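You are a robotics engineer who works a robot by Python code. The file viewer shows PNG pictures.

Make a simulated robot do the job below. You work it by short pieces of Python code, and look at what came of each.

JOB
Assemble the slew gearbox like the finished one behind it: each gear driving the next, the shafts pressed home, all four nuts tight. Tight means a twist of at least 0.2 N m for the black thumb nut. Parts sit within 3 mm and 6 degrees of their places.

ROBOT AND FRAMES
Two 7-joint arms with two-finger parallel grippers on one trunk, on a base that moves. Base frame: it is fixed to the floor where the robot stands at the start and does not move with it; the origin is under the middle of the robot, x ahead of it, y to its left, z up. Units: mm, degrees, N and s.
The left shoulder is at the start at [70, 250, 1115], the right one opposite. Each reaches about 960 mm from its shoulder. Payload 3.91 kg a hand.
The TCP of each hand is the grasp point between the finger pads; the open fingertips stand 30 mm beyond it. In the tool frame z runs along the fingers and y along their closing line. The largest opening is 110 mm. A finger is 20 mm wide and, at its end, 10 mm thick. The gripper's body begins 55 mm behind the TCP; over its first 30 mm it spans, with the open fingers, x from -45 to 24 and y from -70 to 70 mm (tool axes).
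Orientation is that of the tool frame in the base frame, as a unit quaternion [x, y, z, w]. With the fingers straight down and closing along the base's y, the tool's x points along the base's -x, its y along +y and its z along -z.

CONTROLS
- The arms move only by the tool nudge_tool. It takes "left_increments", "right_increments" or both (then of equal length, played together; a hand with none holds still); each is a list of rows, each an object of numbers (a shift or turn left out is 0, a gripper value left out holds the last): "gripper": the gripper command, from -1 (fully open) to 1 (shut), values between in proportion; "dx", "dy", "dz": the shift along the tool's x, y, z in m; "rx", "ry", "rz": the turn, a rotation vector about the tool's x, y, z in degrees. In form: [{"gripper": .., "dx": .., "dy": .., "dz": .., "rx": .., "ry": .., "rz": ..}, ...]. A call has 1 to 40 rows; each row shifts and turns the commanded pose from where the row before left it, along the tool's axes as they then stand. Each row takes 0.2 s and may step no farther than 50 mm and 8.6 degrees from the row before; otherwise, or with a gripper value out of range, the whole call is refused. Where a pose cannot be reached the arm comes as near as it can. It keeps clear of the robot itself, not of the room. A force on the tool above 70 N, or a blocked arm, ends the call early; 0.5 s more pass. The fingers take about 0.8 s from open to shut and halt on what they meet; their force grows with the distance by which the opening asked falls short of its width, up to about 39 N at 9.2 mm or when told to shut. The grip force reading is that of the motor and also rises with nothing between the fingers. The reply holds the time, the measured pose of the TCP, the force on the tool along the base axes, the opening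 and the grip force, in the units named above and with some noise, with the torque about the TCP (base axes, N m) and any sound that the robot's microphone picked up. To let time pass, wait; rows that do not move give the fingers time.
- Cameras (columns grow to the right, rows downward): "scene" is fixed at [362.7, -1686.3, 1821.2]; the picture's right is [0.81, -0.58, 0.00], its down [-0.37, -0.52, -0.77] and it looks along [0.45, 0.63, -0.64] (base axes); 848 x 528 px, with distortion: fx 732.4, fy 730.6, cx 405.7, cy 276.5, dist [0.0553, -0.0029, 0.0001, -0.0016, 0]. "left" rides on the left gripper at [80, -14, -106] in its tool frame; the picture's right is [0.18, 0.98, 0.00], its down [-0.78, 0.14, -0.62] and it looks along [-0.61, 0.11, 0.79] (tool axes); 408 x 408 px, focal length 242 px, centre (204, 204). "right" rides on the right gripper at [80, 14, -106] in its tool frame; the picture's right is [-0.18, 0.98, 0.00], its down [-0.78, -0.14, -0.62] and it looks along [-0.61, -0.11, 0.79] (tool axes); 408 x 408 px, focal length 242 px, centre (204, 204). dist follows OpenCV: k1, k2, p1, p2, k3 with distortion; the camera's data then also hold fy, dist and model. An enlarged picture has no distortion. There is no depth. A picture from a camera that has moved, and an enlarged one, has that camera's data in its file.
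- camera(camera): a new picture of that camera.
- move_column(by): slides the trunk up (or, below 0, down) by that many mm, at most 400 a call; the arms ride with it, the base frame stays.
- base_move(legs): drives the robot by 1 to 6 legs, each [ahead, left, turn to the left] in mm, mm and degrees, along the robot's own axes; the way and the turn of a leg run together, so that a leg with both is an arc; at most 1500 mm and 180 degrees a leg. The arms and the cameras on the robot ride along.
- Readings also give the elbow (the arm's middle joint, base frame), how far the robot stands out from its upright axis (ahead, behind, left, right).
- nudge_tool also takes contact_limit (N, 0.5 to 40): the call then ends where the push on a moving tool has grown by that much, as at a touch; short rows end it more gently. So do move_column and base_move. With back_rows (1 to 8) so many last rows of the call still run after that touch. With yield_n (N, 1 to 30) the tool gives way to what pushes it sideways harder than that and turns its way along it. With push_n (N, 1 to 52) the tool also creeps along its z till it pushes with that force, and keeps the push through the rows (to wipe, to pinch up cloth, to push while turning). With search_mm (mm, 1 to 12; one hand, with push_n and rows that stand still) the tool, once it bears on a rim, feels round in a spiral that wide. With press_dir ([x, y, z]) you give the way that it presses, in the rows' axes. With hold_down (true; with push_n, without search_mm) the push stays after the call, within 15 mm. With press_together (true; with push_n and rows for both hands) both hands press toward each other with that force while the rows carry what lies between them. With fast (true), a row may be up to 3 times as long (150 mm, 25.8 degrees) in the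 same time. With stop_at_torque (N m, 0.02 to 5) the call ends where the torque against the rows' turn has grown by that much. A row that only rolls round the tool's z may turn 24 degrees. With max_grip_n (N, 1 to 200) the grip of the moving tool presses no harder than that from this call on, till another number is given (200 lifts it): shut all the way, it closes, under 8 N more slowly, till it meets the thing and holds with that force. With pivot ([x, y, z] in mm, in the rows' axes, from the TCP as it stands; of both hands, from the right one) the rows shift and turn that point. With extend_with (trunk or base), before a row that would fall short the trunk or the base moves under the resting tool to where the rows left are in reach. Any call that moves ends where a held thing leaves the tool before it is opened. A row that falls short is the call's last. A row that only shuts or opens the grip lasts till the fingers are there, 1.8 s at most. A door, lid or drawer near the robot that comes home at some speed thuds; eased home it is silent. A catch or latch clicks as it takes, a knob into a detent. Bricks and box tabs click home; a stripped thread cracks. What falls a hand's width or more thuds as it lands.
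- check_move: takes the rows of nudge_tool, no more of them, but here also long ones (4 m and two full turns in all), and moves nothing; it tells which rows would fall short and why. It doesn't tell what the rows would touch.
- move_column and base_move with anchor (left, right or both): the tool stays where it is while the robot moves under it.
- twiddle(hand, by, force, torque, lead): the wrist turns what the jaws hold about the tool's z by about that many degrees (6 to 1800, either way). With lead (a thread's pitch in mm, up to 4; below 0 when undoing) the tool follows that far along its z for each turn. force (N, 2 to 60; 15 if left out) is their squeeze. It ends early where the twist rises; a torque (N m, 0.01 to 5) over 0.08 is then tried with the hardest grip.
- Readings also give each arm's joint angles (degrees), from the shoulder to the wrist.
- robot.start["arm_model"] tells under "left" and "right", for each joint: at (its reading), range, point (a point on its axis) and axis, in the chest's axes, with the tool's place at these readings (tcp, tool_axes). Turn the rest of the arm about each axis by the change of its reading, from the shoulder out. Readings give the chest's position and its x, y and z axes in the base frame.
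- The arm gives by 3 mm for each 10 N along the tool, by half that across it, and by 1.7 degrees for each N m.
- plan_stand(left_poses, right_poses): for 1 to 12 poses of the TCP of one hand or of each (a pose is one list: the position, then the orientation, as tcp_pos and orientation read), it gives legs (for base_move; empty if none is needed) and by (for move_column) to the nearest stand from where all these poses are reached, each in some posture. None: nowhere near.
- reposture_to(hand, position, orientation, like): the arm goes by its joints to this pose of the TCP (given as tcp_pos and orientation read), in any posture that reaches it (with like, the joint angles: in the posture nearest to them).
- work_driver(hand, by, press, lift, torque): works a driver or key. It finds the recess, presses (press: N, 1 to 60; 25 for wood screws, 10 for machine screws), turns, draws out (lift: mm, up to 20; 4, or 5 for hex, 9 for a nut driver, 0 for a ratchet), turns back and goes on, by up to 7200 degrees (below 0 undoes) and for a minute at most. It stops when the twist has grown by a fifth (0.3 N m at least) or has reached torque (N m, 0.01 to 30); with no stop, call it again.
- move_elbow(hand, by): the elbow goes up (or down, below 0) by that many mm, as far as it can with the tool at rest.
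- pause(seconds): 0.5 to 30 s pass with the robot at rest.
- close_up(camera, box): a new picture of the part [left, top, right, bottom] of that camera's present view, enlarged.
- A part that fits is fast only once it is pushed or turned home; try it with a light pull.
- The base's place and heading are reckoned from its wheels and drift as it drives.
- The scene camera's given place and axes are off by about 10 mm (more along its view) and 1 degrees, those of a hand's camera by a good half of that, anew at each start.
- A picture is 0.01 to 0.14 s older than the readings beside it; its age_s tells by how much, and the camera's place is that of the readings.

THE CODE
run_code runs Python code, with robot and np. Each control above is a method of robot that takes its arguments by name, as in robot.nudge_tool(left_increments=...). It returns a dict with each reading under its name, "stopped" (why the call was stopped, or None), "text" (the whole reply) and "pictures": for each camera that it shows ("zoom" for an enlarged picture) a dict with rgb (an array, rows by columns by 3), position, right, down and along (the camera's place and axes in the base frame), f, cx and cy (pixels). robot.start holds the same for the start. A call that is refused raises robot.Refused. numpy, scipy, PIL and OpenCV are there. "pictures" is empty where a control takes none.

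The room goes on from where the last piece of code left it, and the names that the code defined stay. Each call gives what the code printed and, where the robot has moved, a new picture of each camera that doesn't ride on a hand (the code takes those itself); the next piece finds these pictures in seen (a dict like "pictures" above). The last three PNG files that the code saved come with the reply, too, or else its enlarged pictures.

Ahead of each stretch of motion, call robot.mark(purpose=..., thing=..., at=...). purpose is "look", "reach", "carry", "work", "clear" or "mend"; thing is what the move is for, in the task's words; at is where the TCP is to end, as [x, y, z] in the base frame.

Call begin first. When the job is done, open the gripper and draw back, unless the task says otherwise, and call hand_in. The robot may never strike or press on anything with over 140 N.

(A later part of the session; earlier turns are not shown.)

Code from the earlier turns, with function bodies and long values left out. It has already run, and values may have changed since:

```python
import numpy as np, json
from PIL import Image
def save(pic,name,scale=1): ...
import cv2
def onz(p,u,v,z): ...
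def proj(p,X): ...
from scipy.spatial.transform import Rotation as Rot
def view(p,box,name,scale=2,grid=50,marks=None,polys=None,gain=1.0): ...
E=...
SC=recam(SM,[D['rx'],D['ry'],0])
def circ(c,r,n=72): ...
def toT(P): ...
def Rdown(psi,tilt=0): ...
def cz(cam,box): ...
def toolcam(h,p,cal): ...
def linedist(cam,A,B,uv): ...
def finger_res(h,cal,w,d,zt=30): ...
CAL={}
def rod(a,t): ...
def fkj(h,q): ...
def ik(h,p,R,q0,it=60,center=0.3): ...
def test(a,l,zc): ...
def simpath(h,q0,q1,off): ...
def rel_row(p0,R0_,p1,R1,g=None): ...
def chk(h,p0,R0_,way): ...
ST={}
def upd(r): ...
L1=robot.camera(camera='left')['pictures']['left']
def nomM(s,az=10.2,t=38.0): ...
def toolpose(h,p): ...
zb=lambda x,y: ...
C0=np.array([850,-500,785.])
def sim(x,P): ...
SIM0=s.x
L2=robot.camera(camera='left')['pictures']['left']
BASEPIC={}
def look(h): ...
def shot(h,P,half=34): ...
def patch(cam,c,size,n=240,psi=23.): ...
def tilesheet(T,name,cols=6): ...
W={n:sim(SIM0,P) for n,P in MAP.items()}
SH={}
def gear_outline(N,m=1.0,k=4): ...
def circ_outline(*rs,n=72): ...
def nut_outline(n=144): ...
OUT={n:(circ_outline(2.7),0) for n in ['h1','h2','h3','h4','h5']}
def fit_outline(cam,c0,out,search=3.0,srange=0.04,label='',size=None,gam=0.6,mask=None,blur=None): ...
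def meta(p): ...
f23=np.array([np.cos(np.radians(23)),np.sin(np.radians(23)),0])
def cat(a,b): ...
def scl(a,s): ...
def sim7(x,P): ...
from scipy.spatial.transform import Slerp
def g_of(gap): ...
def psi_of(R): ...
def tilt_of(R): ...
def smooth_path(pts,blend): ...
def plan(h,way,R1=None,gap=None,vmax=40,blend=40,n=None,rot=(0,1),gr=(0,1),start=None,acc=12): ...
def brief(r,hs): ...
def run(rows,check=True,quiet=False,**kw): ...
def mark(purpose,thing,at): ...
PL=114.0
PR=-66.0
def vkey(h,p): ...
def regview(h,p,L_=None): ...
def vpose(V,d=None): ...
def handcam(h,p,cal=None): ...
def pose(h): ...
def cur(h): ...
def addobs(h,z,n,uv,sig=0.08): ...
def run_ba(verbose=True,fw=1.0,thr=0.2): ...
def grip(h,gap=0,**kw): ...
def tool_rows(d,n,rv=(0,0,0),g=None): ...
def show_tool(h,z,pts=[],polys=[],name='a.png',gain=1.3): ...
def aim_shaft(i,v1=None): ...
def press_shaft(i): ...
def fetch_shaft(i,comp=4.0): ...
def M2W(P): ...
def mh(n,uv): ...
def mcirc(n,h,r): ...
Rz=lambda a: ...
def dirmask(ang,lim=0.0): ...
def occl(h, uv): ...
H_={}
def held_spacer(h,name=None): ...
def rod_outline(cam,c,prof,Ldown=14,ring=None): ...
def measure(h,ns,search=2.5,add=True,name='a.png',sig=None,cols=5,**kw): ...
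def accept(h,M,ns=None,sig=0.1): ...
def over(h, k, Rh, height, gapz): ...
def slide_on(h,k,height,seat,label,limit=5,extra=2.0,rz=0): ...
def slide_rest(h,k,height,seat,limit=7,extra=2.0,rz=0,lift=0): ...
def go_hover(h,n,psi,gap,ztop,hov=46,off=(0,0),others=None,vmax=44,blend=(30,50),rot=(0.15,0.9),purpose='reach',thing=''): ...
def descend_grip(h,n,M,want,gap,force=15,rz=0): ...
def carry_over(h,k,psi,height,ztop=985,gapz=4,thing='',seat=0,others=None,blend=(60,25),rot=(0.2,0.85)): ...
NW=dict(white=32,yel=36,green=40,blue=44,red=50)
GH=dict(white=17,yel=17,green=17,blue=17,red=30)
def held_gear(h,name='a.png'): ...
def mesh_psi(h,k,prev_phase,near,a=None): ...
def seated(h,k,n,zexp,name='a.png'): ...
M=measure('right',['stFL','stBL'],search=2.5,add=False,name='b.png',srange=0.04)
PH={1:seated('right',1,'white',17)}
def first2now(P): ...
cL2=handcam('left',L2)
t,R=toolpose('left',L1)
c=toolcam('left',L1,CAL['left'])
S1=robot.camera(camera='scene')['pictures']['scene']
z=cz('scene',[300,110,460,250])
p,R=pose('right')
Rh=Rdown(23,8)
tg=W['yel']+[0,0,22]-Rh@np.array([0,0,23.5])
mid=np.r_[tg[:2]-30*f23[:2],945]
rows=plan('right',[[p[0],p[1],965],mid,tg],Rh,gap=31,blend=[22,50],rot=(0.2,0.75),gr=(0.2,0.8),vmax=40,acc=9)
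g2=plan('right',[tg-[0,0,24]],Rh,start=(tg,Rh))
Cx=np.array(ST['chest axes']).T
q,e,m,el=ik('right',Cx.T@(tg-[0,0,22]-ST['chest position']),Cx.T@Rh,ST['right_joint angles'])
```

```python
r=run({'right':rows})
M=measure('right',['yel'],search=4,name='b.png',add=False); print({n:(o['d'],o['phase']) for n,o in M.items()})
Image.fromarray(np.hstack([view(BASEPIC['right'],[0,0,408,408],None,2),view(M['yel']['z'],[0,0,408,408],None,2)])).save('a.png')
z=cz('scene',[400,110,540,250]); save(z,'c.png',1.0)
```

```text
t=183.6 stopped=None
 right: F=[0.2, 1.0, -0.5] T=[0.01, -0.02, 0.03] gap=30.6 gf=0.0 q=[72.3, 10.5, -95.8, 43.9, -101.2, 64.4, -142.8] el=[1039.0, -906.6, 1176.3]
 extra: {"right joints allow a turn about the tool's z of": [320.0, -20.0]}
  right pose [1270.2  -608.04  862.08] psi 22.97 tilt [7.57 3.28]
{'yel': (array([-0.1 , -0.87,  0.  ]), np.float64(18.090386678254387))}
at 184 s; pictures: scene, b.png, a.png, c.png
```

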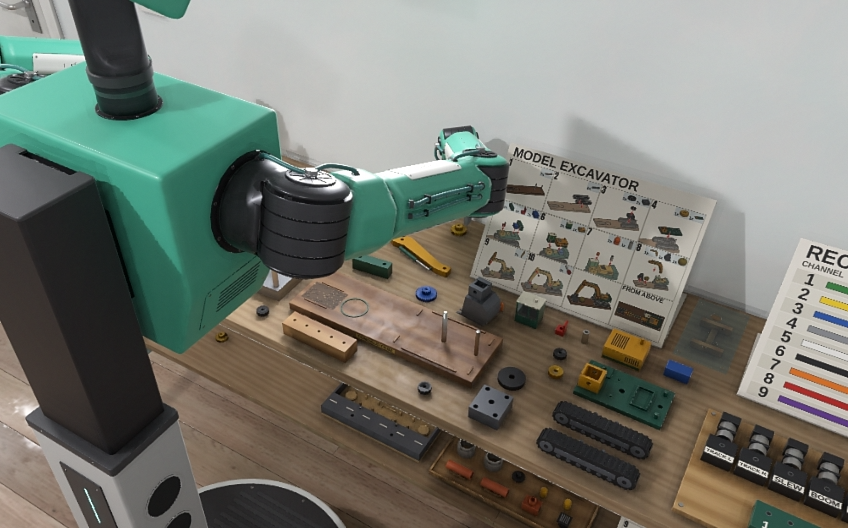

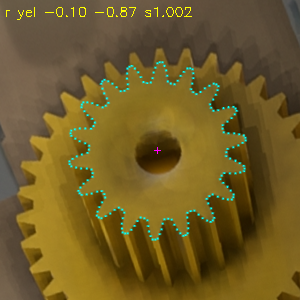

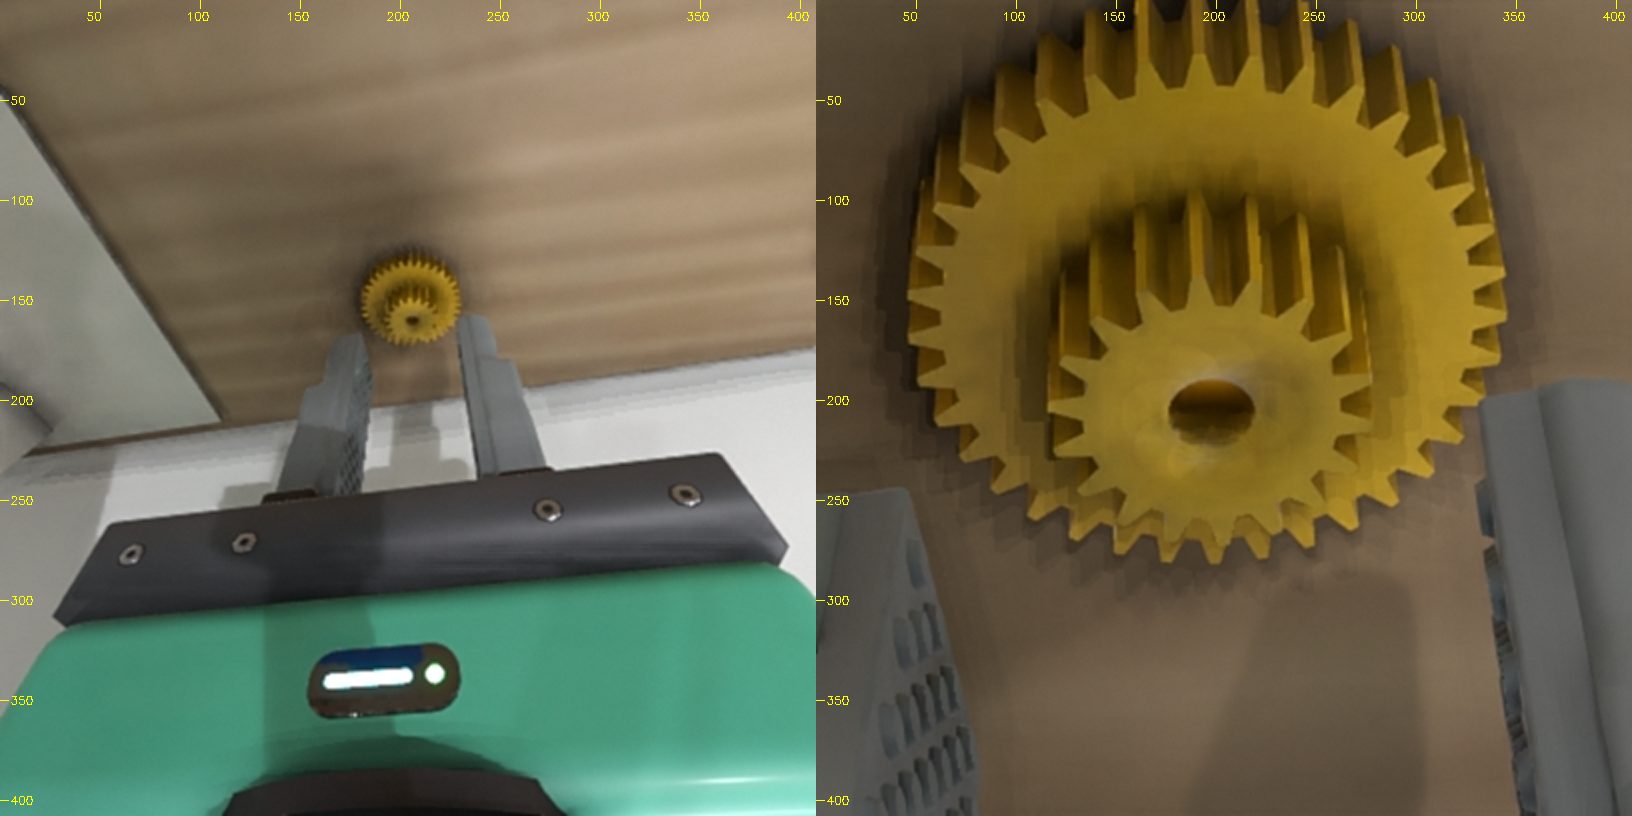

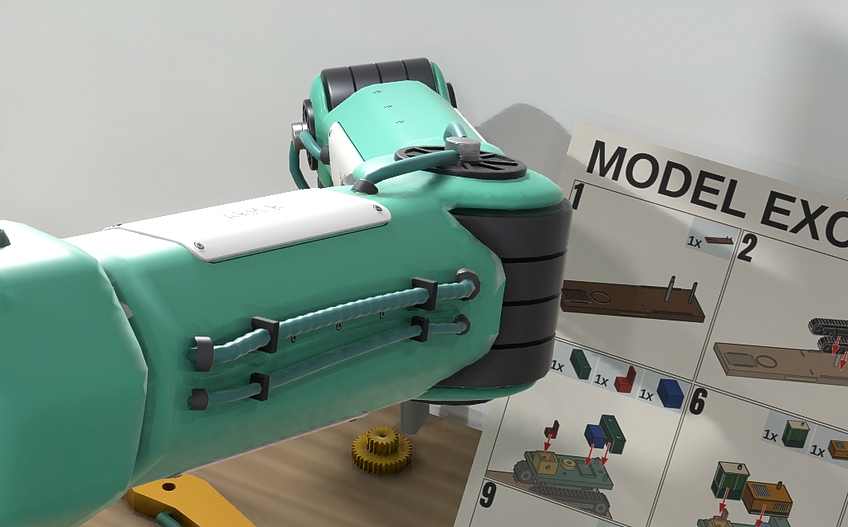

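```python
def virt(tc,Q):
    c=dict(tc)
    for k in('position','right','down','along'): c[k]=Q.T@tc[k]
    return c
def held_gear(h,name='a.png'):
    Hh=H_[h]; n=Hh['n']; Q=Hh.get('Q',np.eye(3)); t=Q.T@Hh['top']; rw=NW[n]/2+1; zw=GH[n]-8
    tc0=virt(toolcam(h,BASEPIC[h],CAL[h]),Q); uv=proj(tc0,np.vstack([circ(t+[0,0,zw],rw+2),circ(t,12)])); c=(uv.min(0)+uv.max(0))/2; hf=max(34,int(np.ptp(uv,axis=0).max()/2+2))
    z=cz(h,[c[0]-hf,c[1]-hf,c[0]+hf,c[1]+hf]); tc=virt(toolcam(h,z,CAL[h]),Q); s=1 if h=='left' else -1
    ow=fit_outline(tc,t+[0,0,zw],(gear_outline(NW[n],k=2),NW[n]),search=1.6,srange=0.02,mask=lambda Q:((Q[:,0]>11.5)|((Q[:,0]<0)&(np.abs(Q[:,1]-s*2.5)<6)&(n!='red')))*1.0,label='wheel')
    ot=fit_outline(tc,t,(scl(gear_outline(18),1.005),18),search=1.6,srange=0.02,mask=lambda Q:(np.abs(Q[:,1]-s*1)<6.5)*1.0,label='pinion')
    print('wheel',ow['c'],round(ow['scale'],4),round(ow['phase'],2),'pinion',ot['c'],round(ot['scale'],4),round(ot['phase'],2))
    Hh['top']=Q@np.r_[(ow['c'][:2]+ot['c'][:2])/2,t[2]]; Hh['wph']=ow['phase']; Hh['pph']=ot['phase']
    v=show_tool(h,z,name=None); Image.fromarray(np.hstack([v,cv2.resize(np.vstack([ow['vis'],ot['vis']]),(408,816))])).save(name)
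def descend_grip(h,n,want,gap,force=18,Rh=None):
    p0,R0_=cur(h); Rh=R0_ if Rh is None else Rh; tg=W[n]-Rh@np.array(want,float); d=tg-p0; print('move',d)
    k=max(2,int(np.ceil(np.linalg.norm(d)/9))); rows=[]; sl=Slerp([0,1],Rot.from_matrix([R0_,Rh]))
    ws=np.minimum(np.arange(1,k+1)+0.5,np.arange(k,0,-1)); ws=ws/ws.sum(); p,R=p0,R0_; acc=0
    for i in range(k):
        acc+=ws[i]; w=min(1,acc/0.6); p1=p0+np.r_[d[:2]*w,d[2]*acc]; R1=sl(w).as_matrix(); rows.append(rel_row(p,R,p1,R1,g_of(gap))); p,R=p1,R1
    r=run({h:rows},check=False); assert not r['stopped']
    p,Ra=cur(h); z1=(Ra.T@(W[n]-p))[2]
    r=run({h:[dict(gripper=1.0)]},check=False,max_grip_n=force)
    p,R=cur(h); z2=(R.T@(W[n]-p))[2]; R=Rot.from_matrix([Ra,R]).mean().as_matrix()
    H_[h]=dict(n=n,top=np.array([want[0],0,(z1+z2+want[2])/3]),R=R,gap=r[h+'_finger_gap']); print('z',z1,z2,want[2])
    # the part keeps its lean about the closing line; the pads square it the other way
    H_[h]['Q']=Rot.from_euler('y',np.degrees(np.arctan2(-R[2,0],-R[2,2])),degrees=True).as_matrix(); print('Q z',H_[h]['Q'][:,2],R.T@[0,0,-1.])
    return r
def carry_over(h,k,psi,height,ztop=985,gapz=4,thing='',seat=0,others=None,blend=(60,25),rot=(0.2,0.85),via=[]):
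    p,R=cur(h); Rh=Rdown(psi)@H_[h]['Q'].T; tg=over(h,k,Rh,height,gapz)
    mark('carry',thing,tg-[0,0,56+gapz-seat])
    rows={h:plan(h,(via or [[p[0],p[1],ztop]])+[[tg[0],tg[1],ztop],tg],Rh,blend=list(blend),rot=rot,vmax=44,acc=9)}
    if others: rows.update(others)
    return run(rows)
def slide_rest(h,k,height,seat,limit=8,extra=1.5,dpsi=0,lift=0):
    p0,R0_=cur(h); t=H_[h]['top']; c0=p0+R0_@t; d=W[f't{k}']-(c0-[0,0,height]); gz=-d[2]; print('lat',R0_.T@np.r_[d[:2],0],'gap',round(gz,2))
    d0=max(min(gz-1.5,2.0),-lift); rest=gz-d0+56.2-seat+extra; R1=Rz(dpsi)@R0_; p1=c0+np.r_[d[:2],-d0]-R1@t; dn=R1.T@[0,0,-1.]
    r=run({h:[rel_row(p0,R0_,p1,R1)]+tool_rows(dn*1.5,1)+tool_rows(dn*(rest-1.5),int(np.ceil(rest/5)))},check=False,contact_limit=limit)
    p,R=cur(h); hb=(p+R@t)[2]-height-W[f'h{k}'][2]; print('bottom above plate',round(hb,2),'wanted',seat); return hb
accept('right',M)
descend_grip('right','yel',(-0.5,0,23.3),28)
held_gear('right'); print(H_['right'])
```

```text
view d [-0.02  0.43  0.06  0.02  0.    0.  ]
move [ -0.61   0.08 -22.23]
t=184.8 stopped=None
 right: F=[0.4, 0.1, 0.1] T=[0.03, 0.01, -0.03] gap=27.6 gf=0.0 q=[70.5, 8.8, -95.9, 40.1, -101.2, 62.6, -144.5] el=[1030.7, -897.3, 1163.8]
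 extra: {"right joints allow a turn about the tool's z of": [320.0, -20.0]}
  right pose [1270.16 -607.94  839.57] psi 22.92 tilt [7.61 3.21]
t=186.1 stopped=None
 right: F=[0.3, -0.6, 0.4] T=[0.0, -0.02, 0.0] gap=16.4 gf=15.7 q=[70.6, 8.9, -96.0, 40.4, -101.3, 62.6, -144.3] el=[1030.7, -897.3, 1163.8]
 extra: {'left_mean force': [-0.07, -0.18, -0.24], 'right_mean force': [-0.05, 0.12, 0.44], "right joints allow a turn about the tool's z of": [320.0, -20.0]}
  right pose [1270.32 -607.5   840.5 ] psi 23.05 tilt [7.71 3.22]
z 22.91184494554784 23.786733476701755 23.3
Q z [0.14 0.   0.99] [0.14 0.   0.99]
wheel [-2.85  0.1  32.02] 1.0052 8.12 pinion [-3.2   0.04 23.02] 1.0063 4.95
{'n': 'yel', 'top': array([ 0.33,  0.07, 23.21]), 'R': array([[-0.91, -0.39,  0.13],
       [-0.39,  0.92,  0.06],
       [-0.14, -0.  , -0.99]]), 'gap': 16.4, 'Q': array([[ 0.99,  0.  ,  0.14],
       [ 0.  ,  1.  ,  0.  ],
       [-0.14,  0.  ,  0.99]]), 'wph': np.float64(8.123128253876988), 'pph': np.float64(4.949559846517586)}
at 186 s; pictures: scene, a.png
```

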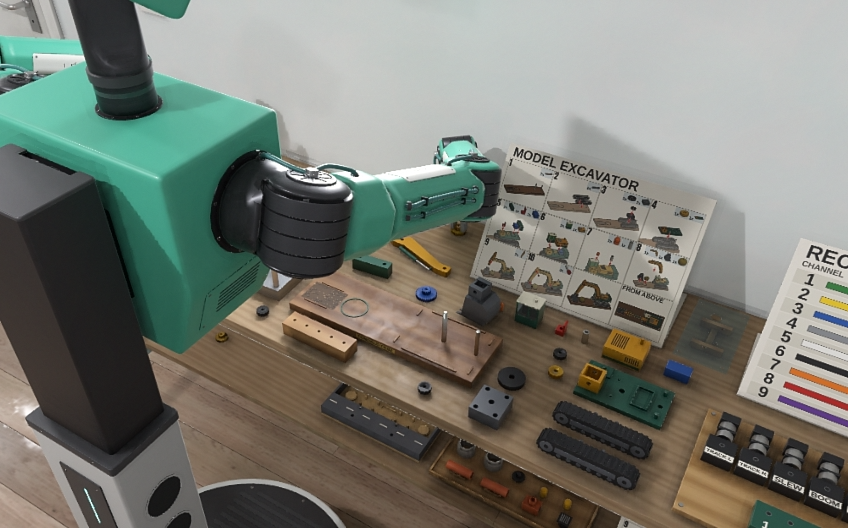

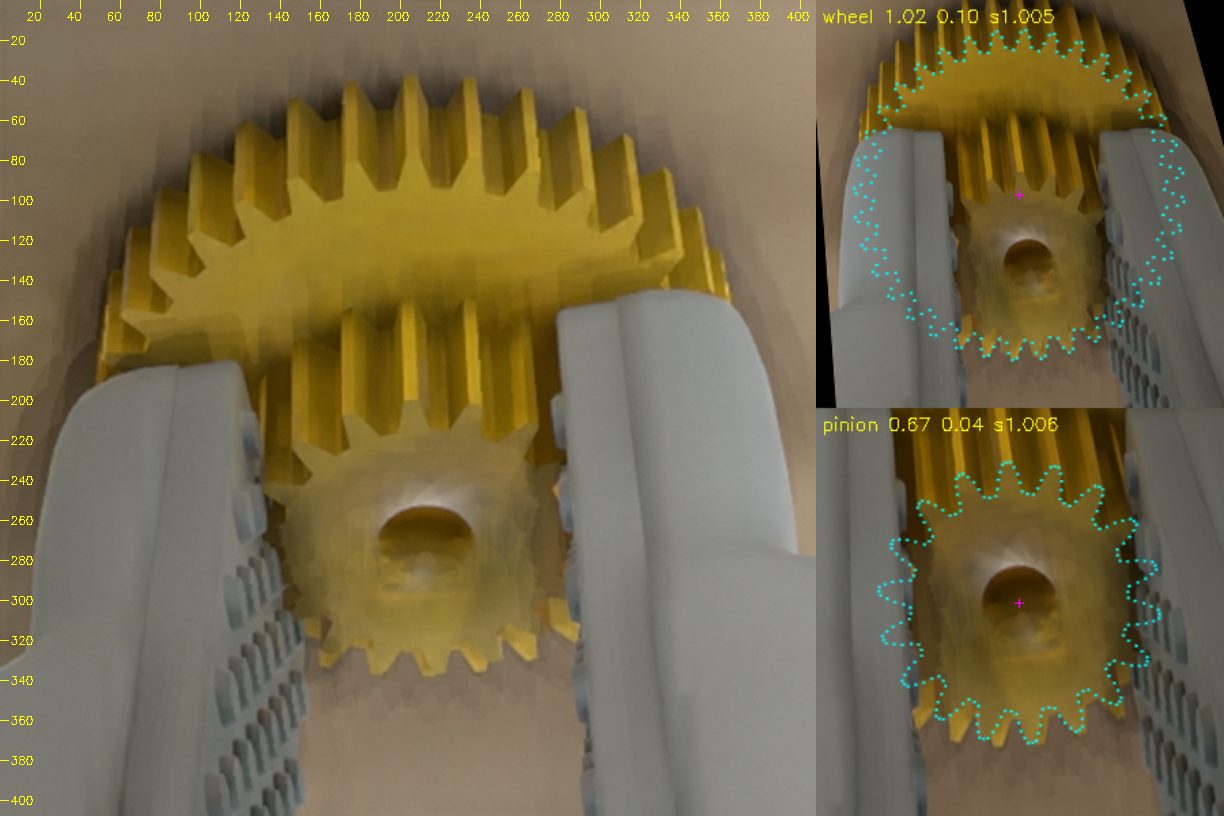

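```python
psi=mesh_psi('right',2,PH[1],-71); print(psi)
p,R=cur('right')
carry_over('right',2,psi,17,ztop=982,thing='yellow gear',seat=9,via=[np.r_[p[:2]-12*f23[:2],960]],rot=(0.32,0.88),blend=(70,25))
W['p1']=W['h1']+[0,0,17.5]; OUT['p1']=(scl(gear_outline(18),1.005),18)
M=measure('right',['stFL','stBL','t1','p1'],search=2.5,add=False,name='b.png',srange=0.04); print({n:(o['d'],o['phase']) for n,o in M.items()})
held_gear('right')
```

```text
-72.1337891201602
t=192.3 stopped=None
 right: F=[0.1, -0.4, 0.6] T=[-0.05, 0.01, -0.03] gap=16.4 gf=14.6 q=[66.9, -13.8, -95.6, 82.1, -110.3, 94.9, 12.9] el=[953.1, -768.2, 1148.7]
 extra: {"right joints allow a turn about the tool's z of": [170.0, -180.0]}
  right pose [ 788.46 -458.47  931.16] psi -72.25 tilt [ 2.22 -7.81]
{'stFL': (array([-0.86, -1.22,  0.  ]), 0), 'stBL': (array([-0.47, -1.14,  0.  ]), 0), 't1': (array([-0.51, -1.33,  0.  ]), 0), 'p1': (array([-0.23, -1.41,  0.  ]), np.float64(9.291348679898158))}
wheel [-2.77  0.11 32.02] 1.0038 8.16 pinion [-3.19 -0.03 23.02] 1.0082 5.28
at 192 s; pictures: scene, b.png, a.png
```

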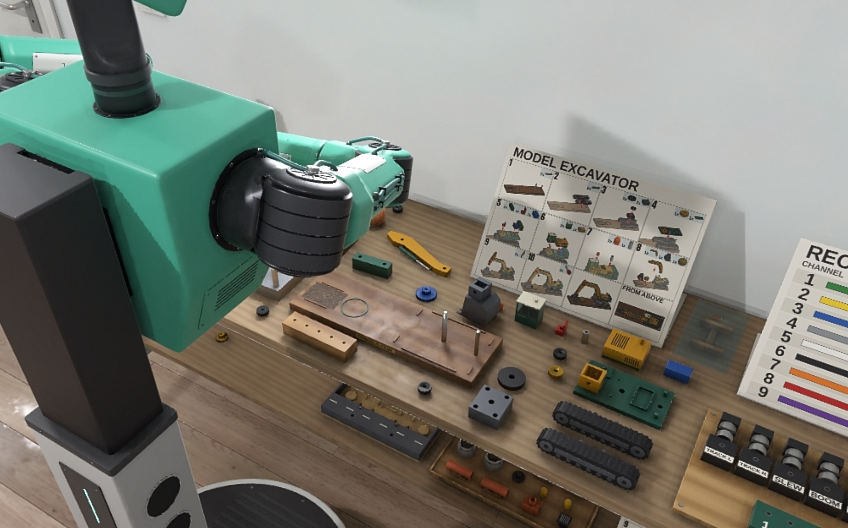

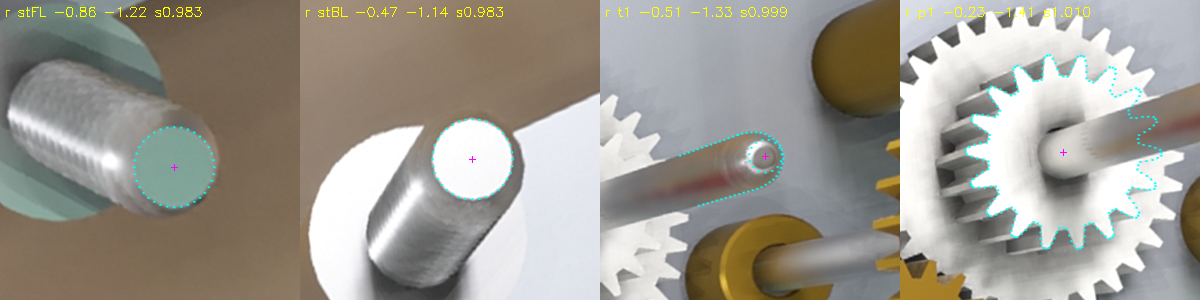

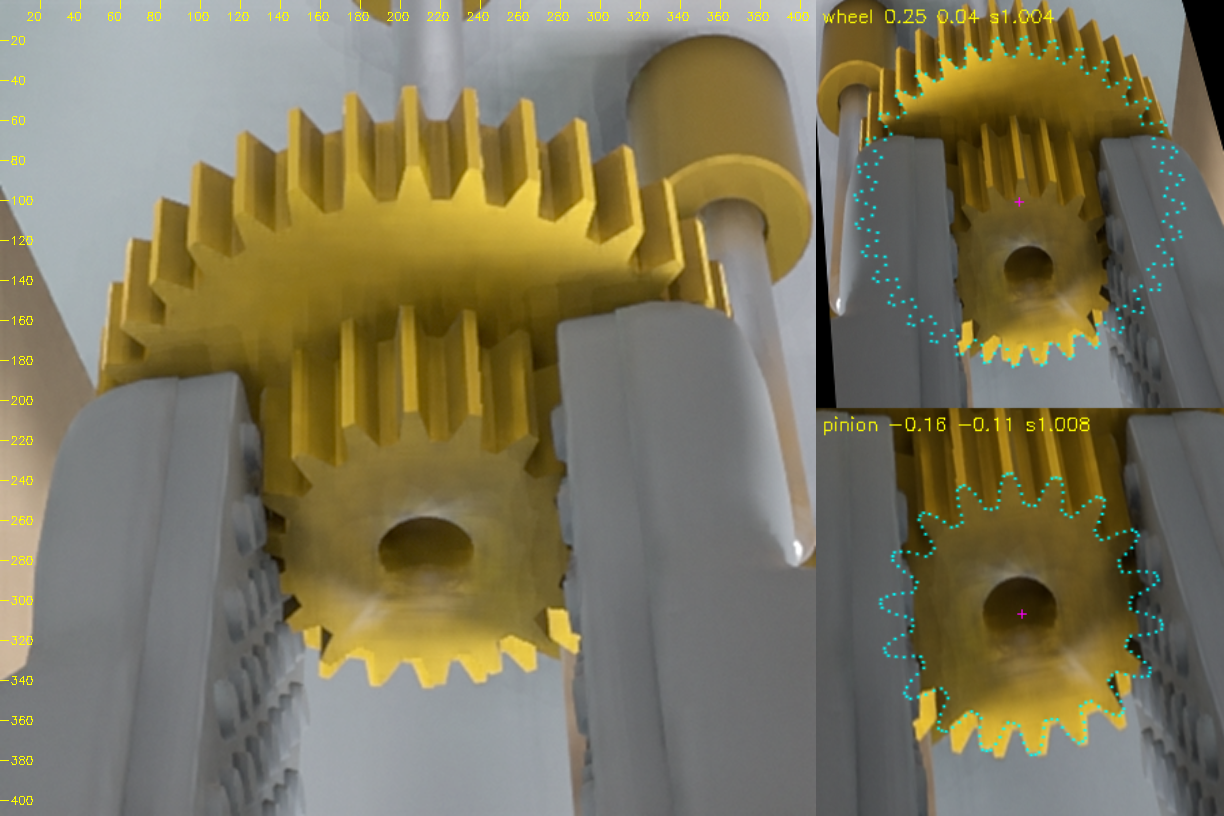

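```python
accept('right',M,['stFL','stBL','t1']); p,R=cur('right'); pv=psi_of(R@H_['right']['Q'])
psi=mesh_psi('right',2,M['p1']['phase'],pv); print(psi,pv)
hb=slide_rest('right',2,17,9,dpsi=psi-pv)
p,R=cur('right'); z=cz('right',[155,105,265,215]); show_tool('right',z);
```

```text
view d [ 0.59  0.85 -0.46  0.01 -0.02  0.  ]
-72.06206231772894 -72.28942664869187
lat [-1.77  1.12  0.25] gap 5.13
t=195.2 stopped=None
 right: F=[-0.5, 3.7, 5.7] T=[0.04, 0.03, 0.02] gap=16.4 gf=15.1 q=[62.9, -13.7, -98.8, 78.2, -114.0, 90.8, 10.7] el=[941.3, -769.5, 1119.7]
 extra: {"right joints allow a turn about the tool's z of": [170.0, -180.0]}
  right pose [ 791.13 -459.87  878.01] psi -72.22 tilt [ 2.14 -7.71]
bottom above plate 8.81 wanted 9
at 195 s; pictures: scene, a.png
```

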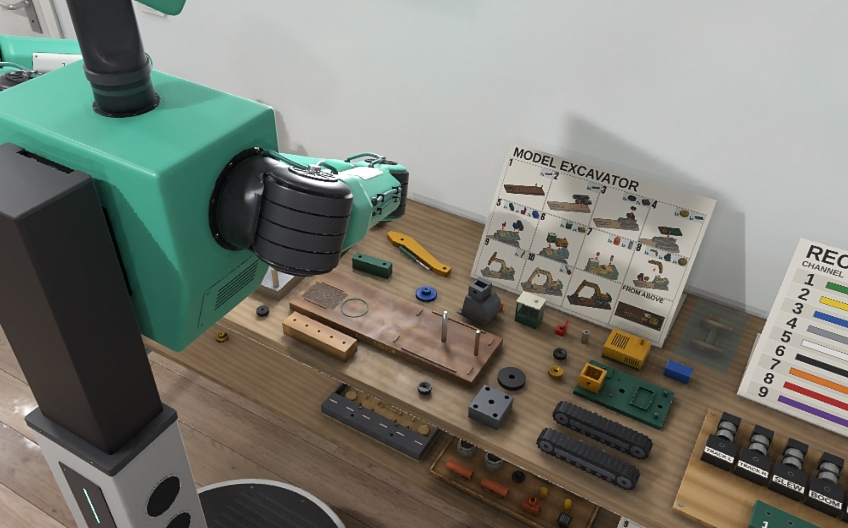

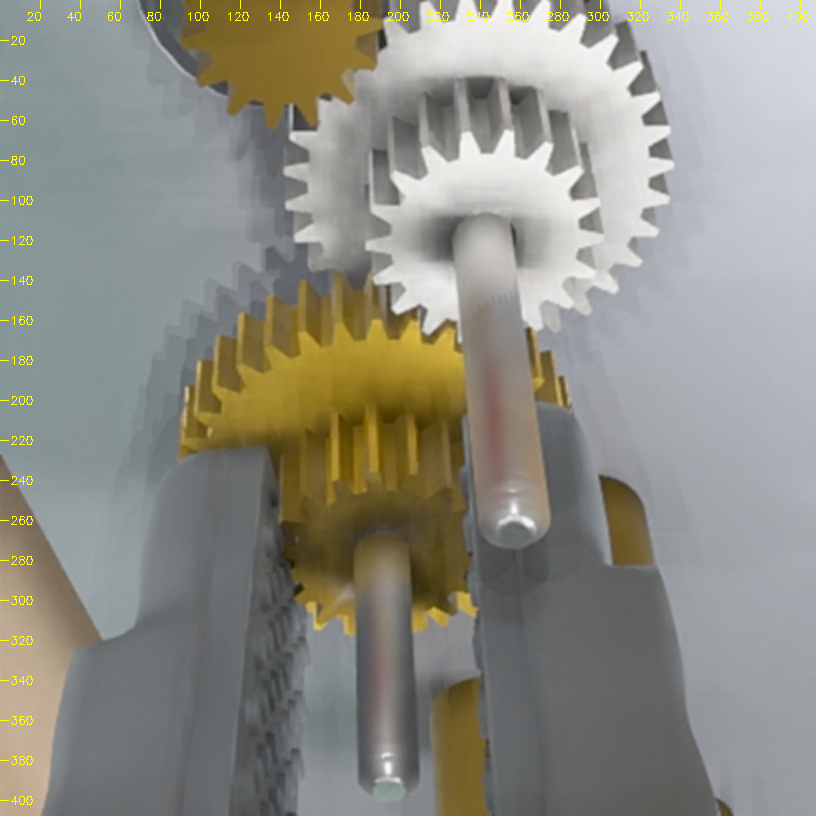

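```python
mark('clear','yellow gear',W['h2']+[0,0,130]); r=grip('right',27); del H_['right']
M=measure('right',['stFL','stBL','t1'],search=2.5,add=False,name='b.png',srange=0.04); accept('right',M)
PH[2]=seated('right',2,'yel',26)
for o in M.values(): pass
img,to3,to2=patch(handcam('left',SH['left','green']),np.r_[W['green'][:2],828],130,650,psi=23); img=img.copy(); cv2.drawMarker(img,(325,325),(255,0,255),cv2.MARKER_CROSS,9,1)
Image.fromarray(img).save('c.png')
```

```text
t=196.2 stopped=None
 right: F=[-1.2, -0.5, -0.2] T=[0.05, 0.01, 0.03] gap=27.5 gf=0.1 q=[62.9, -13.9, -98.8, 77.8, -113.8, 91.0, 10.6] el=[941.4, -767.2, 1119.6]
 extra: {'left_mean force': [0.1, 0.33, -0.24], 'right_mean force': [-0.02, -0.2, 0.18], "right joints allow a turn about the tool's z of": [170.0, -180.0]}
  right pose [ 791.56 -459.88  878.  ] psi -72.27 tilt [ 2.12 -7.92]
view d [-0.25  0.31  0.23 -0.    0.    0.01]
yel pinion offset in tool [-0.71 -0.01  0.1 ] -> height error about 1.1 phase 1.94
at 196 s; pictures: scene, b.png, a.png, c.png
```

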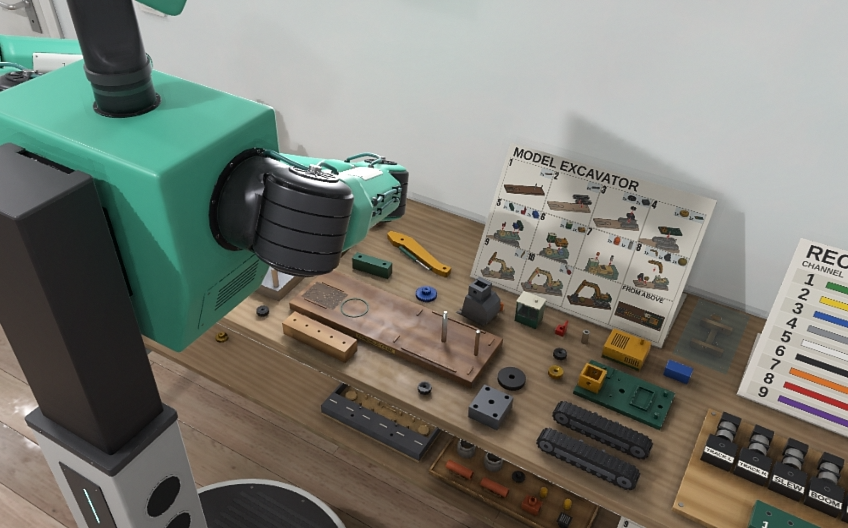

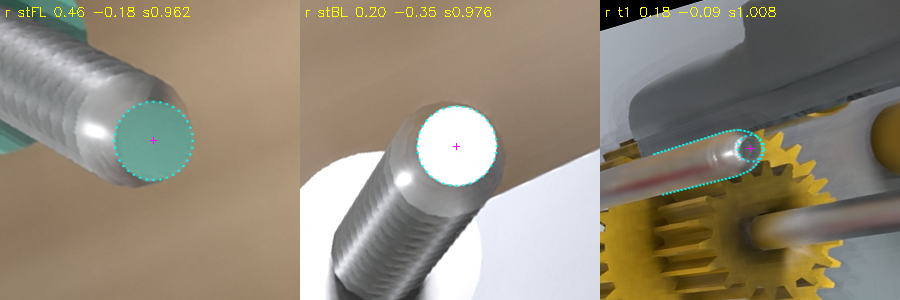

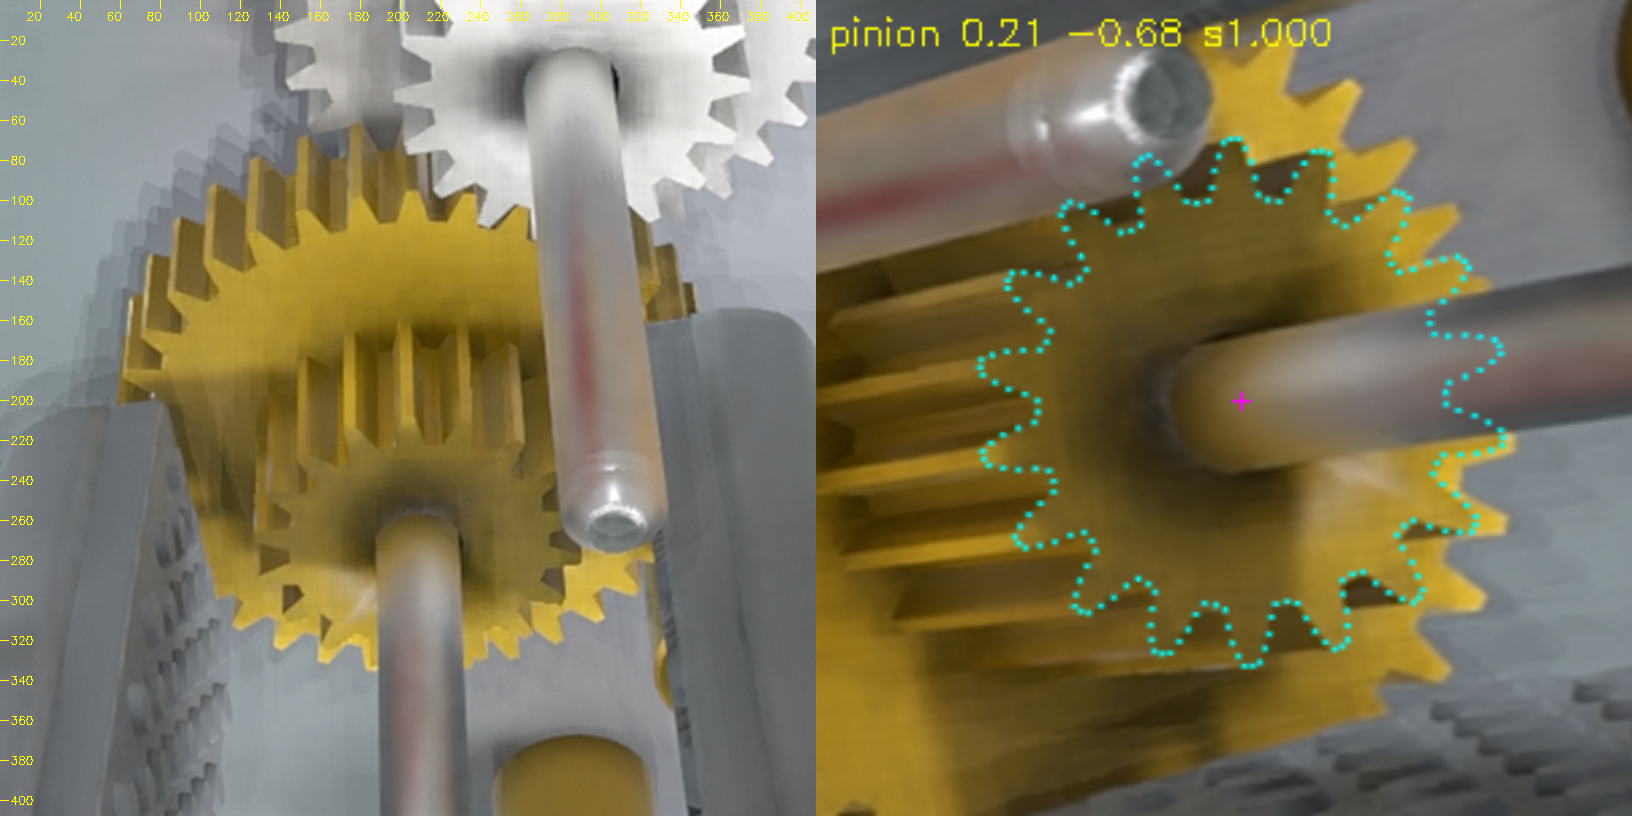

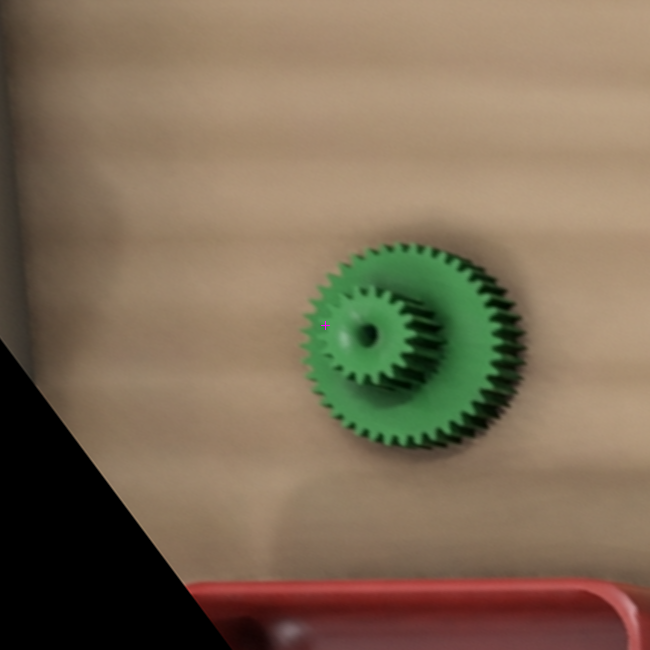

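```python
pl_,Rl=pose('left'); pr_,Rr_=pose('right')
tgr=W['blue']+[0,0,46]; tgl=W['green']+[0,0,46]
mark('reach','green gear and blue gear',W['green']+[0,0,23])
rr=plan('right',[[pr_[0],pr_[1],958],[tgr[0],tgr[1],958],tgr],Rdown(PR),gap=31,blend=[22,50],rot=(0.25,0.85),gr=(0.25,0.8),vmax=44,acc=10)
rl=plan('left',[[tgl[0],tgl[1],965],tgl],Rdown(PL),gap=31,blend=[50],vmax=36,acc=9)
print(len(rl),len(rr))
r=run({'right':rr,'left':[dict(dx=0.)]*(len(rr)-len(rl))+rl})
M=measure('right',['blue'],search=3,name='b.png',add=False); M2=measure('left',['green'],search=3,name='c.png',add=False); print(M['blue']['d'],M2['green']['d'])
Image.fromarray(np.hstack([view(M2['green']['z'],[0,0,408,408],None,2),view(M['blue']['z'],[0,0,408,408],None,2)])).save('a.png')
```

```text
10 16
t=200.0 stopped=None
 right: F=[-0.1, 1.0, 0.5] T=[-0.02, -0.01, 0.01] gap=31.9 gf=0.0 q=[64.5, 38.0, -92.9, 98.9, -113.8, 74.9, -26.8] el=[1035.6, -1106.7, 1155.5]
 left: F=[-0.1, -0.2, 0.1] T=[0.02, -0.04, 0.03] gap=30.5 gf=0.0 q=[64.5, 68.2, -98.3, 111.0, -112.2, 64.6, -40.4] el=[472.8, -154.1, 1223.1]
 extra: {"left joints allow a turn about the tool's z of": [130.0, -210.0], "right joints allow a turn about the tool's z of": [240.0, -150.0]}
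  right pose [1071.66 -746.85  861.99] psi -65.76 tilt [0.24 0.15]
  left pose [ 780.66 -275.71  864.44] psi 113.98 tilt [-0.27  0.16]
[-0.73 -0.32  0.  ] [0.25 0.68 0.  ]
at 200 s; pictures: scene, b.png, c.png, a.png
```

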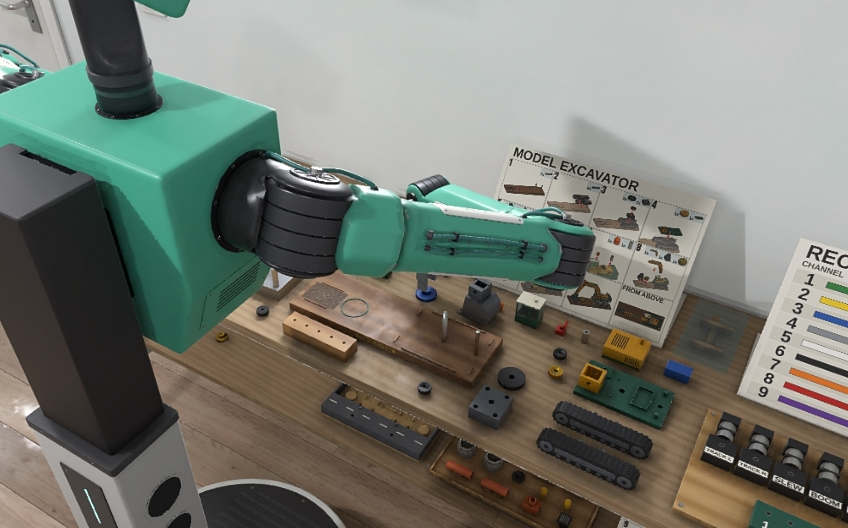

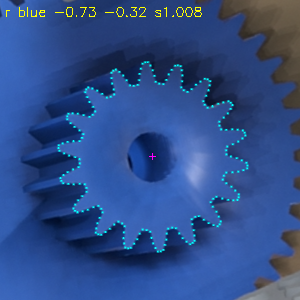

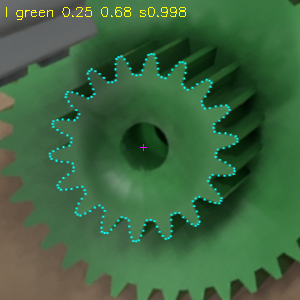

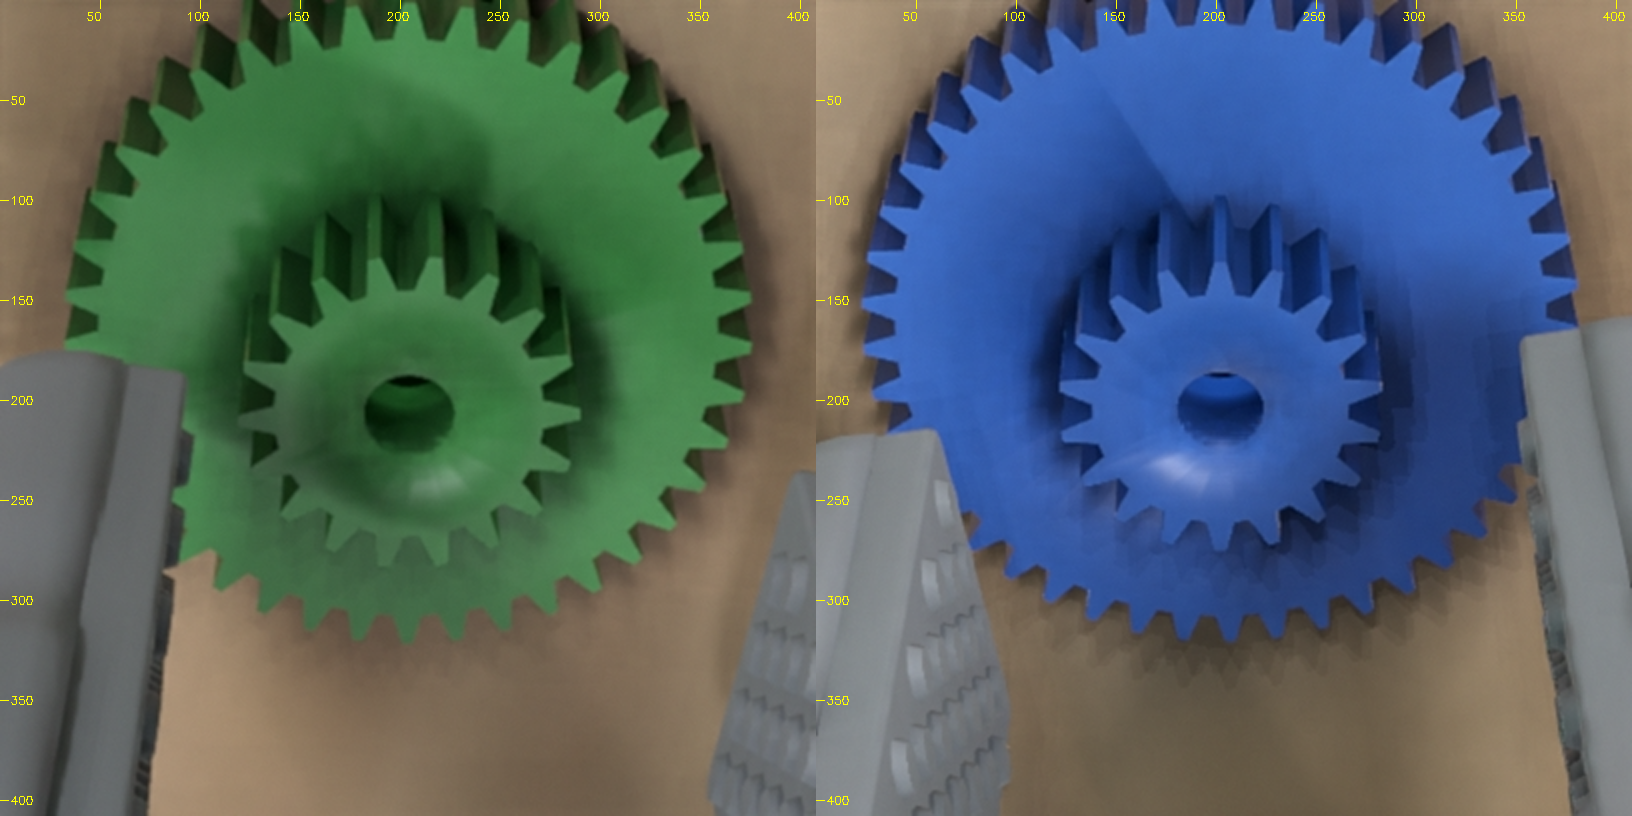

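```python
def descend_rows(h,n,want,gap,Rh=None,k=None):
    p0,R0_=cur(h); Rh=R0_ if Rh is None else Rh; tg=W[n]-Rh@np.array(want,float); d=tg-p0; print(h,'move',d)
    k=k or max(2,int(np.ceil(np.linalg.norm(d)/9))); rows=[]; sl=Slerp([0,1],Rot.from_matrix([R0_,Rh]))
    ws=np.minimum(np.arange(1,k+1)+0.5,np.arange(k,0,-1)); ws=ws/ws.sum(); p,R=p0,R0_; acc=0
    for i in range(k):
        acc+=ws[i]; w=min(1,acc/0.6); p1=p0+np.r_[d[:2]*w,d[2]*acc]; R1=sl(w).as_matrix(); rows.append(rel_row(p,R,p1,R1,g_of(gap))); p,R=p1,R1
    return rows
def take(spec,force=18):
    r=run({h:descend_rows(h,*s) for h,s in spec.items()},check=False); assert not r['stopped']
    A={h:cur(h) for h in spec}
    r=run({h:[dict(gripper=1.0)] for h in spec},check=False,max_grip_n=force)
    for h,s in spec.items():
        n,want=s[0],s[1]; pa,Ra=A[h]; p,R=cur(h); z1=(Ra.T@(W[n]-pa))[2]; z2=(R.T@(W[n]-p))[2]; R=Rot.from_matrix([Ra,R]).mean().as_matrix()
        H_[h]=dict(n=n,top=np.array([want[0],0,(z1+z2+want[2])/3]),R=R,gap=r[h+'_finger_gap'],Q=Rot.from_euler('y',np.degrees(np.arctan2(-R[2,0],-R[2,2])),degrees=True).as_matrix()); print(h,'z',z1,z2,want[2])
accept('right',M); accept('left',M2)
take({'left':('green',(0,0,22.7),28,Rdown(PL)),'right':('blue',(0,0,22.7),28,Rdown(PR))})
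held_gear('left','a.png'); held_gear('right','b.png')
```

```text
view d [ 0.49  0.15 -0.02  0.01 -0.02  0.  ]
view d [-0.17 -0.37 -0.09 -0.01  0.01 -0.  ]
left move [  2.73   0.57 -24.54]
right move [ -1.51  -0.97 -22.52]
t=201.3 stopped=None
 left: F=[0.2, -0.1, 0.2] T=[-0.01, -0.02, -0.01] gap=28.8 gf=0.1 q=[62.3, 66.5, -98.6, 108.1, -113.1, 61.6, -40.9] el=[480.0, -154.9, 1213.1]
 right: F=[-0.5, 0.2, 0.4] T=[0.01, -0.01, 0.01] gap=28.3 gf=0.0 q=[62.8, 37.3, -93.6, 97.0, -115.2, 73.2, -27.2] el=[1030.6, -1101.0, 1145.2]
 extra: {"left joints allow a turn about the tool's z of": [130.0, -220.0], "right joints allow a turn about the tool's z of": [240.0, -150.0]}
  left pose [ 782.69 -275.32  839.17] psi 114.00 tilt [ 0.19 -0.45]
  right pose [1071.31 -748.01  839.8 ] psi -65.66 tilt [0.2  0.09]
t=203.1 stopped=None
 left: F=[0.0, -0.2, 0.8] T=[-0.03, 0.0, 0.0] gap=15.6 gf=14.5 q=[62.3, 66.6, -98.6, 108.1, -113.1, 61.7, -40.8] el=[480.0, -154.9, 1213.1]
 right: F=[1.0, 0.6, 0.9] T=[0.02, -0.01, -0.01] gap=15.7 gf=18.7 q=[62.8, 37.2, -93.6, 96.9, -115.1, 73.4, -26.8] el=[1033.8, -1098.9, 1145.5]
 extra: {'left_mean force': [-0.19, 0.0, 0.13], 'right_mean force': [0.12, 0.03, 0.17], "left joints allow a turn about the tool's z of": [130.0, -220.0], "right joints allow a turn about the tool's z of": [240.0, -150.0]}
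  left pose [ 783.18 -275.48  840.59] psi 113.95 tilt [ 0.17 -0.35]
  right pose [1070.67 -747.67  839.82] psi -66.15 tilt [ 0.09 -0.04]
left z 22.0727031416907 23.484968360952198 22.7
right z 23.038562368417434 23.062798248714653 22.7
wheel [ 0.6  -0.11 31.75] 0.9982 8.78 pinion [ 0.37 -0.05 22.75] 0.998 19.19
wheel [ 0.77  0.04 31.93] 1.0064 7.56 pinion [ 0.46 -0.   22.93] 1.0112 9.26
at 203 s; pictures: scene, a.png, b.png
```

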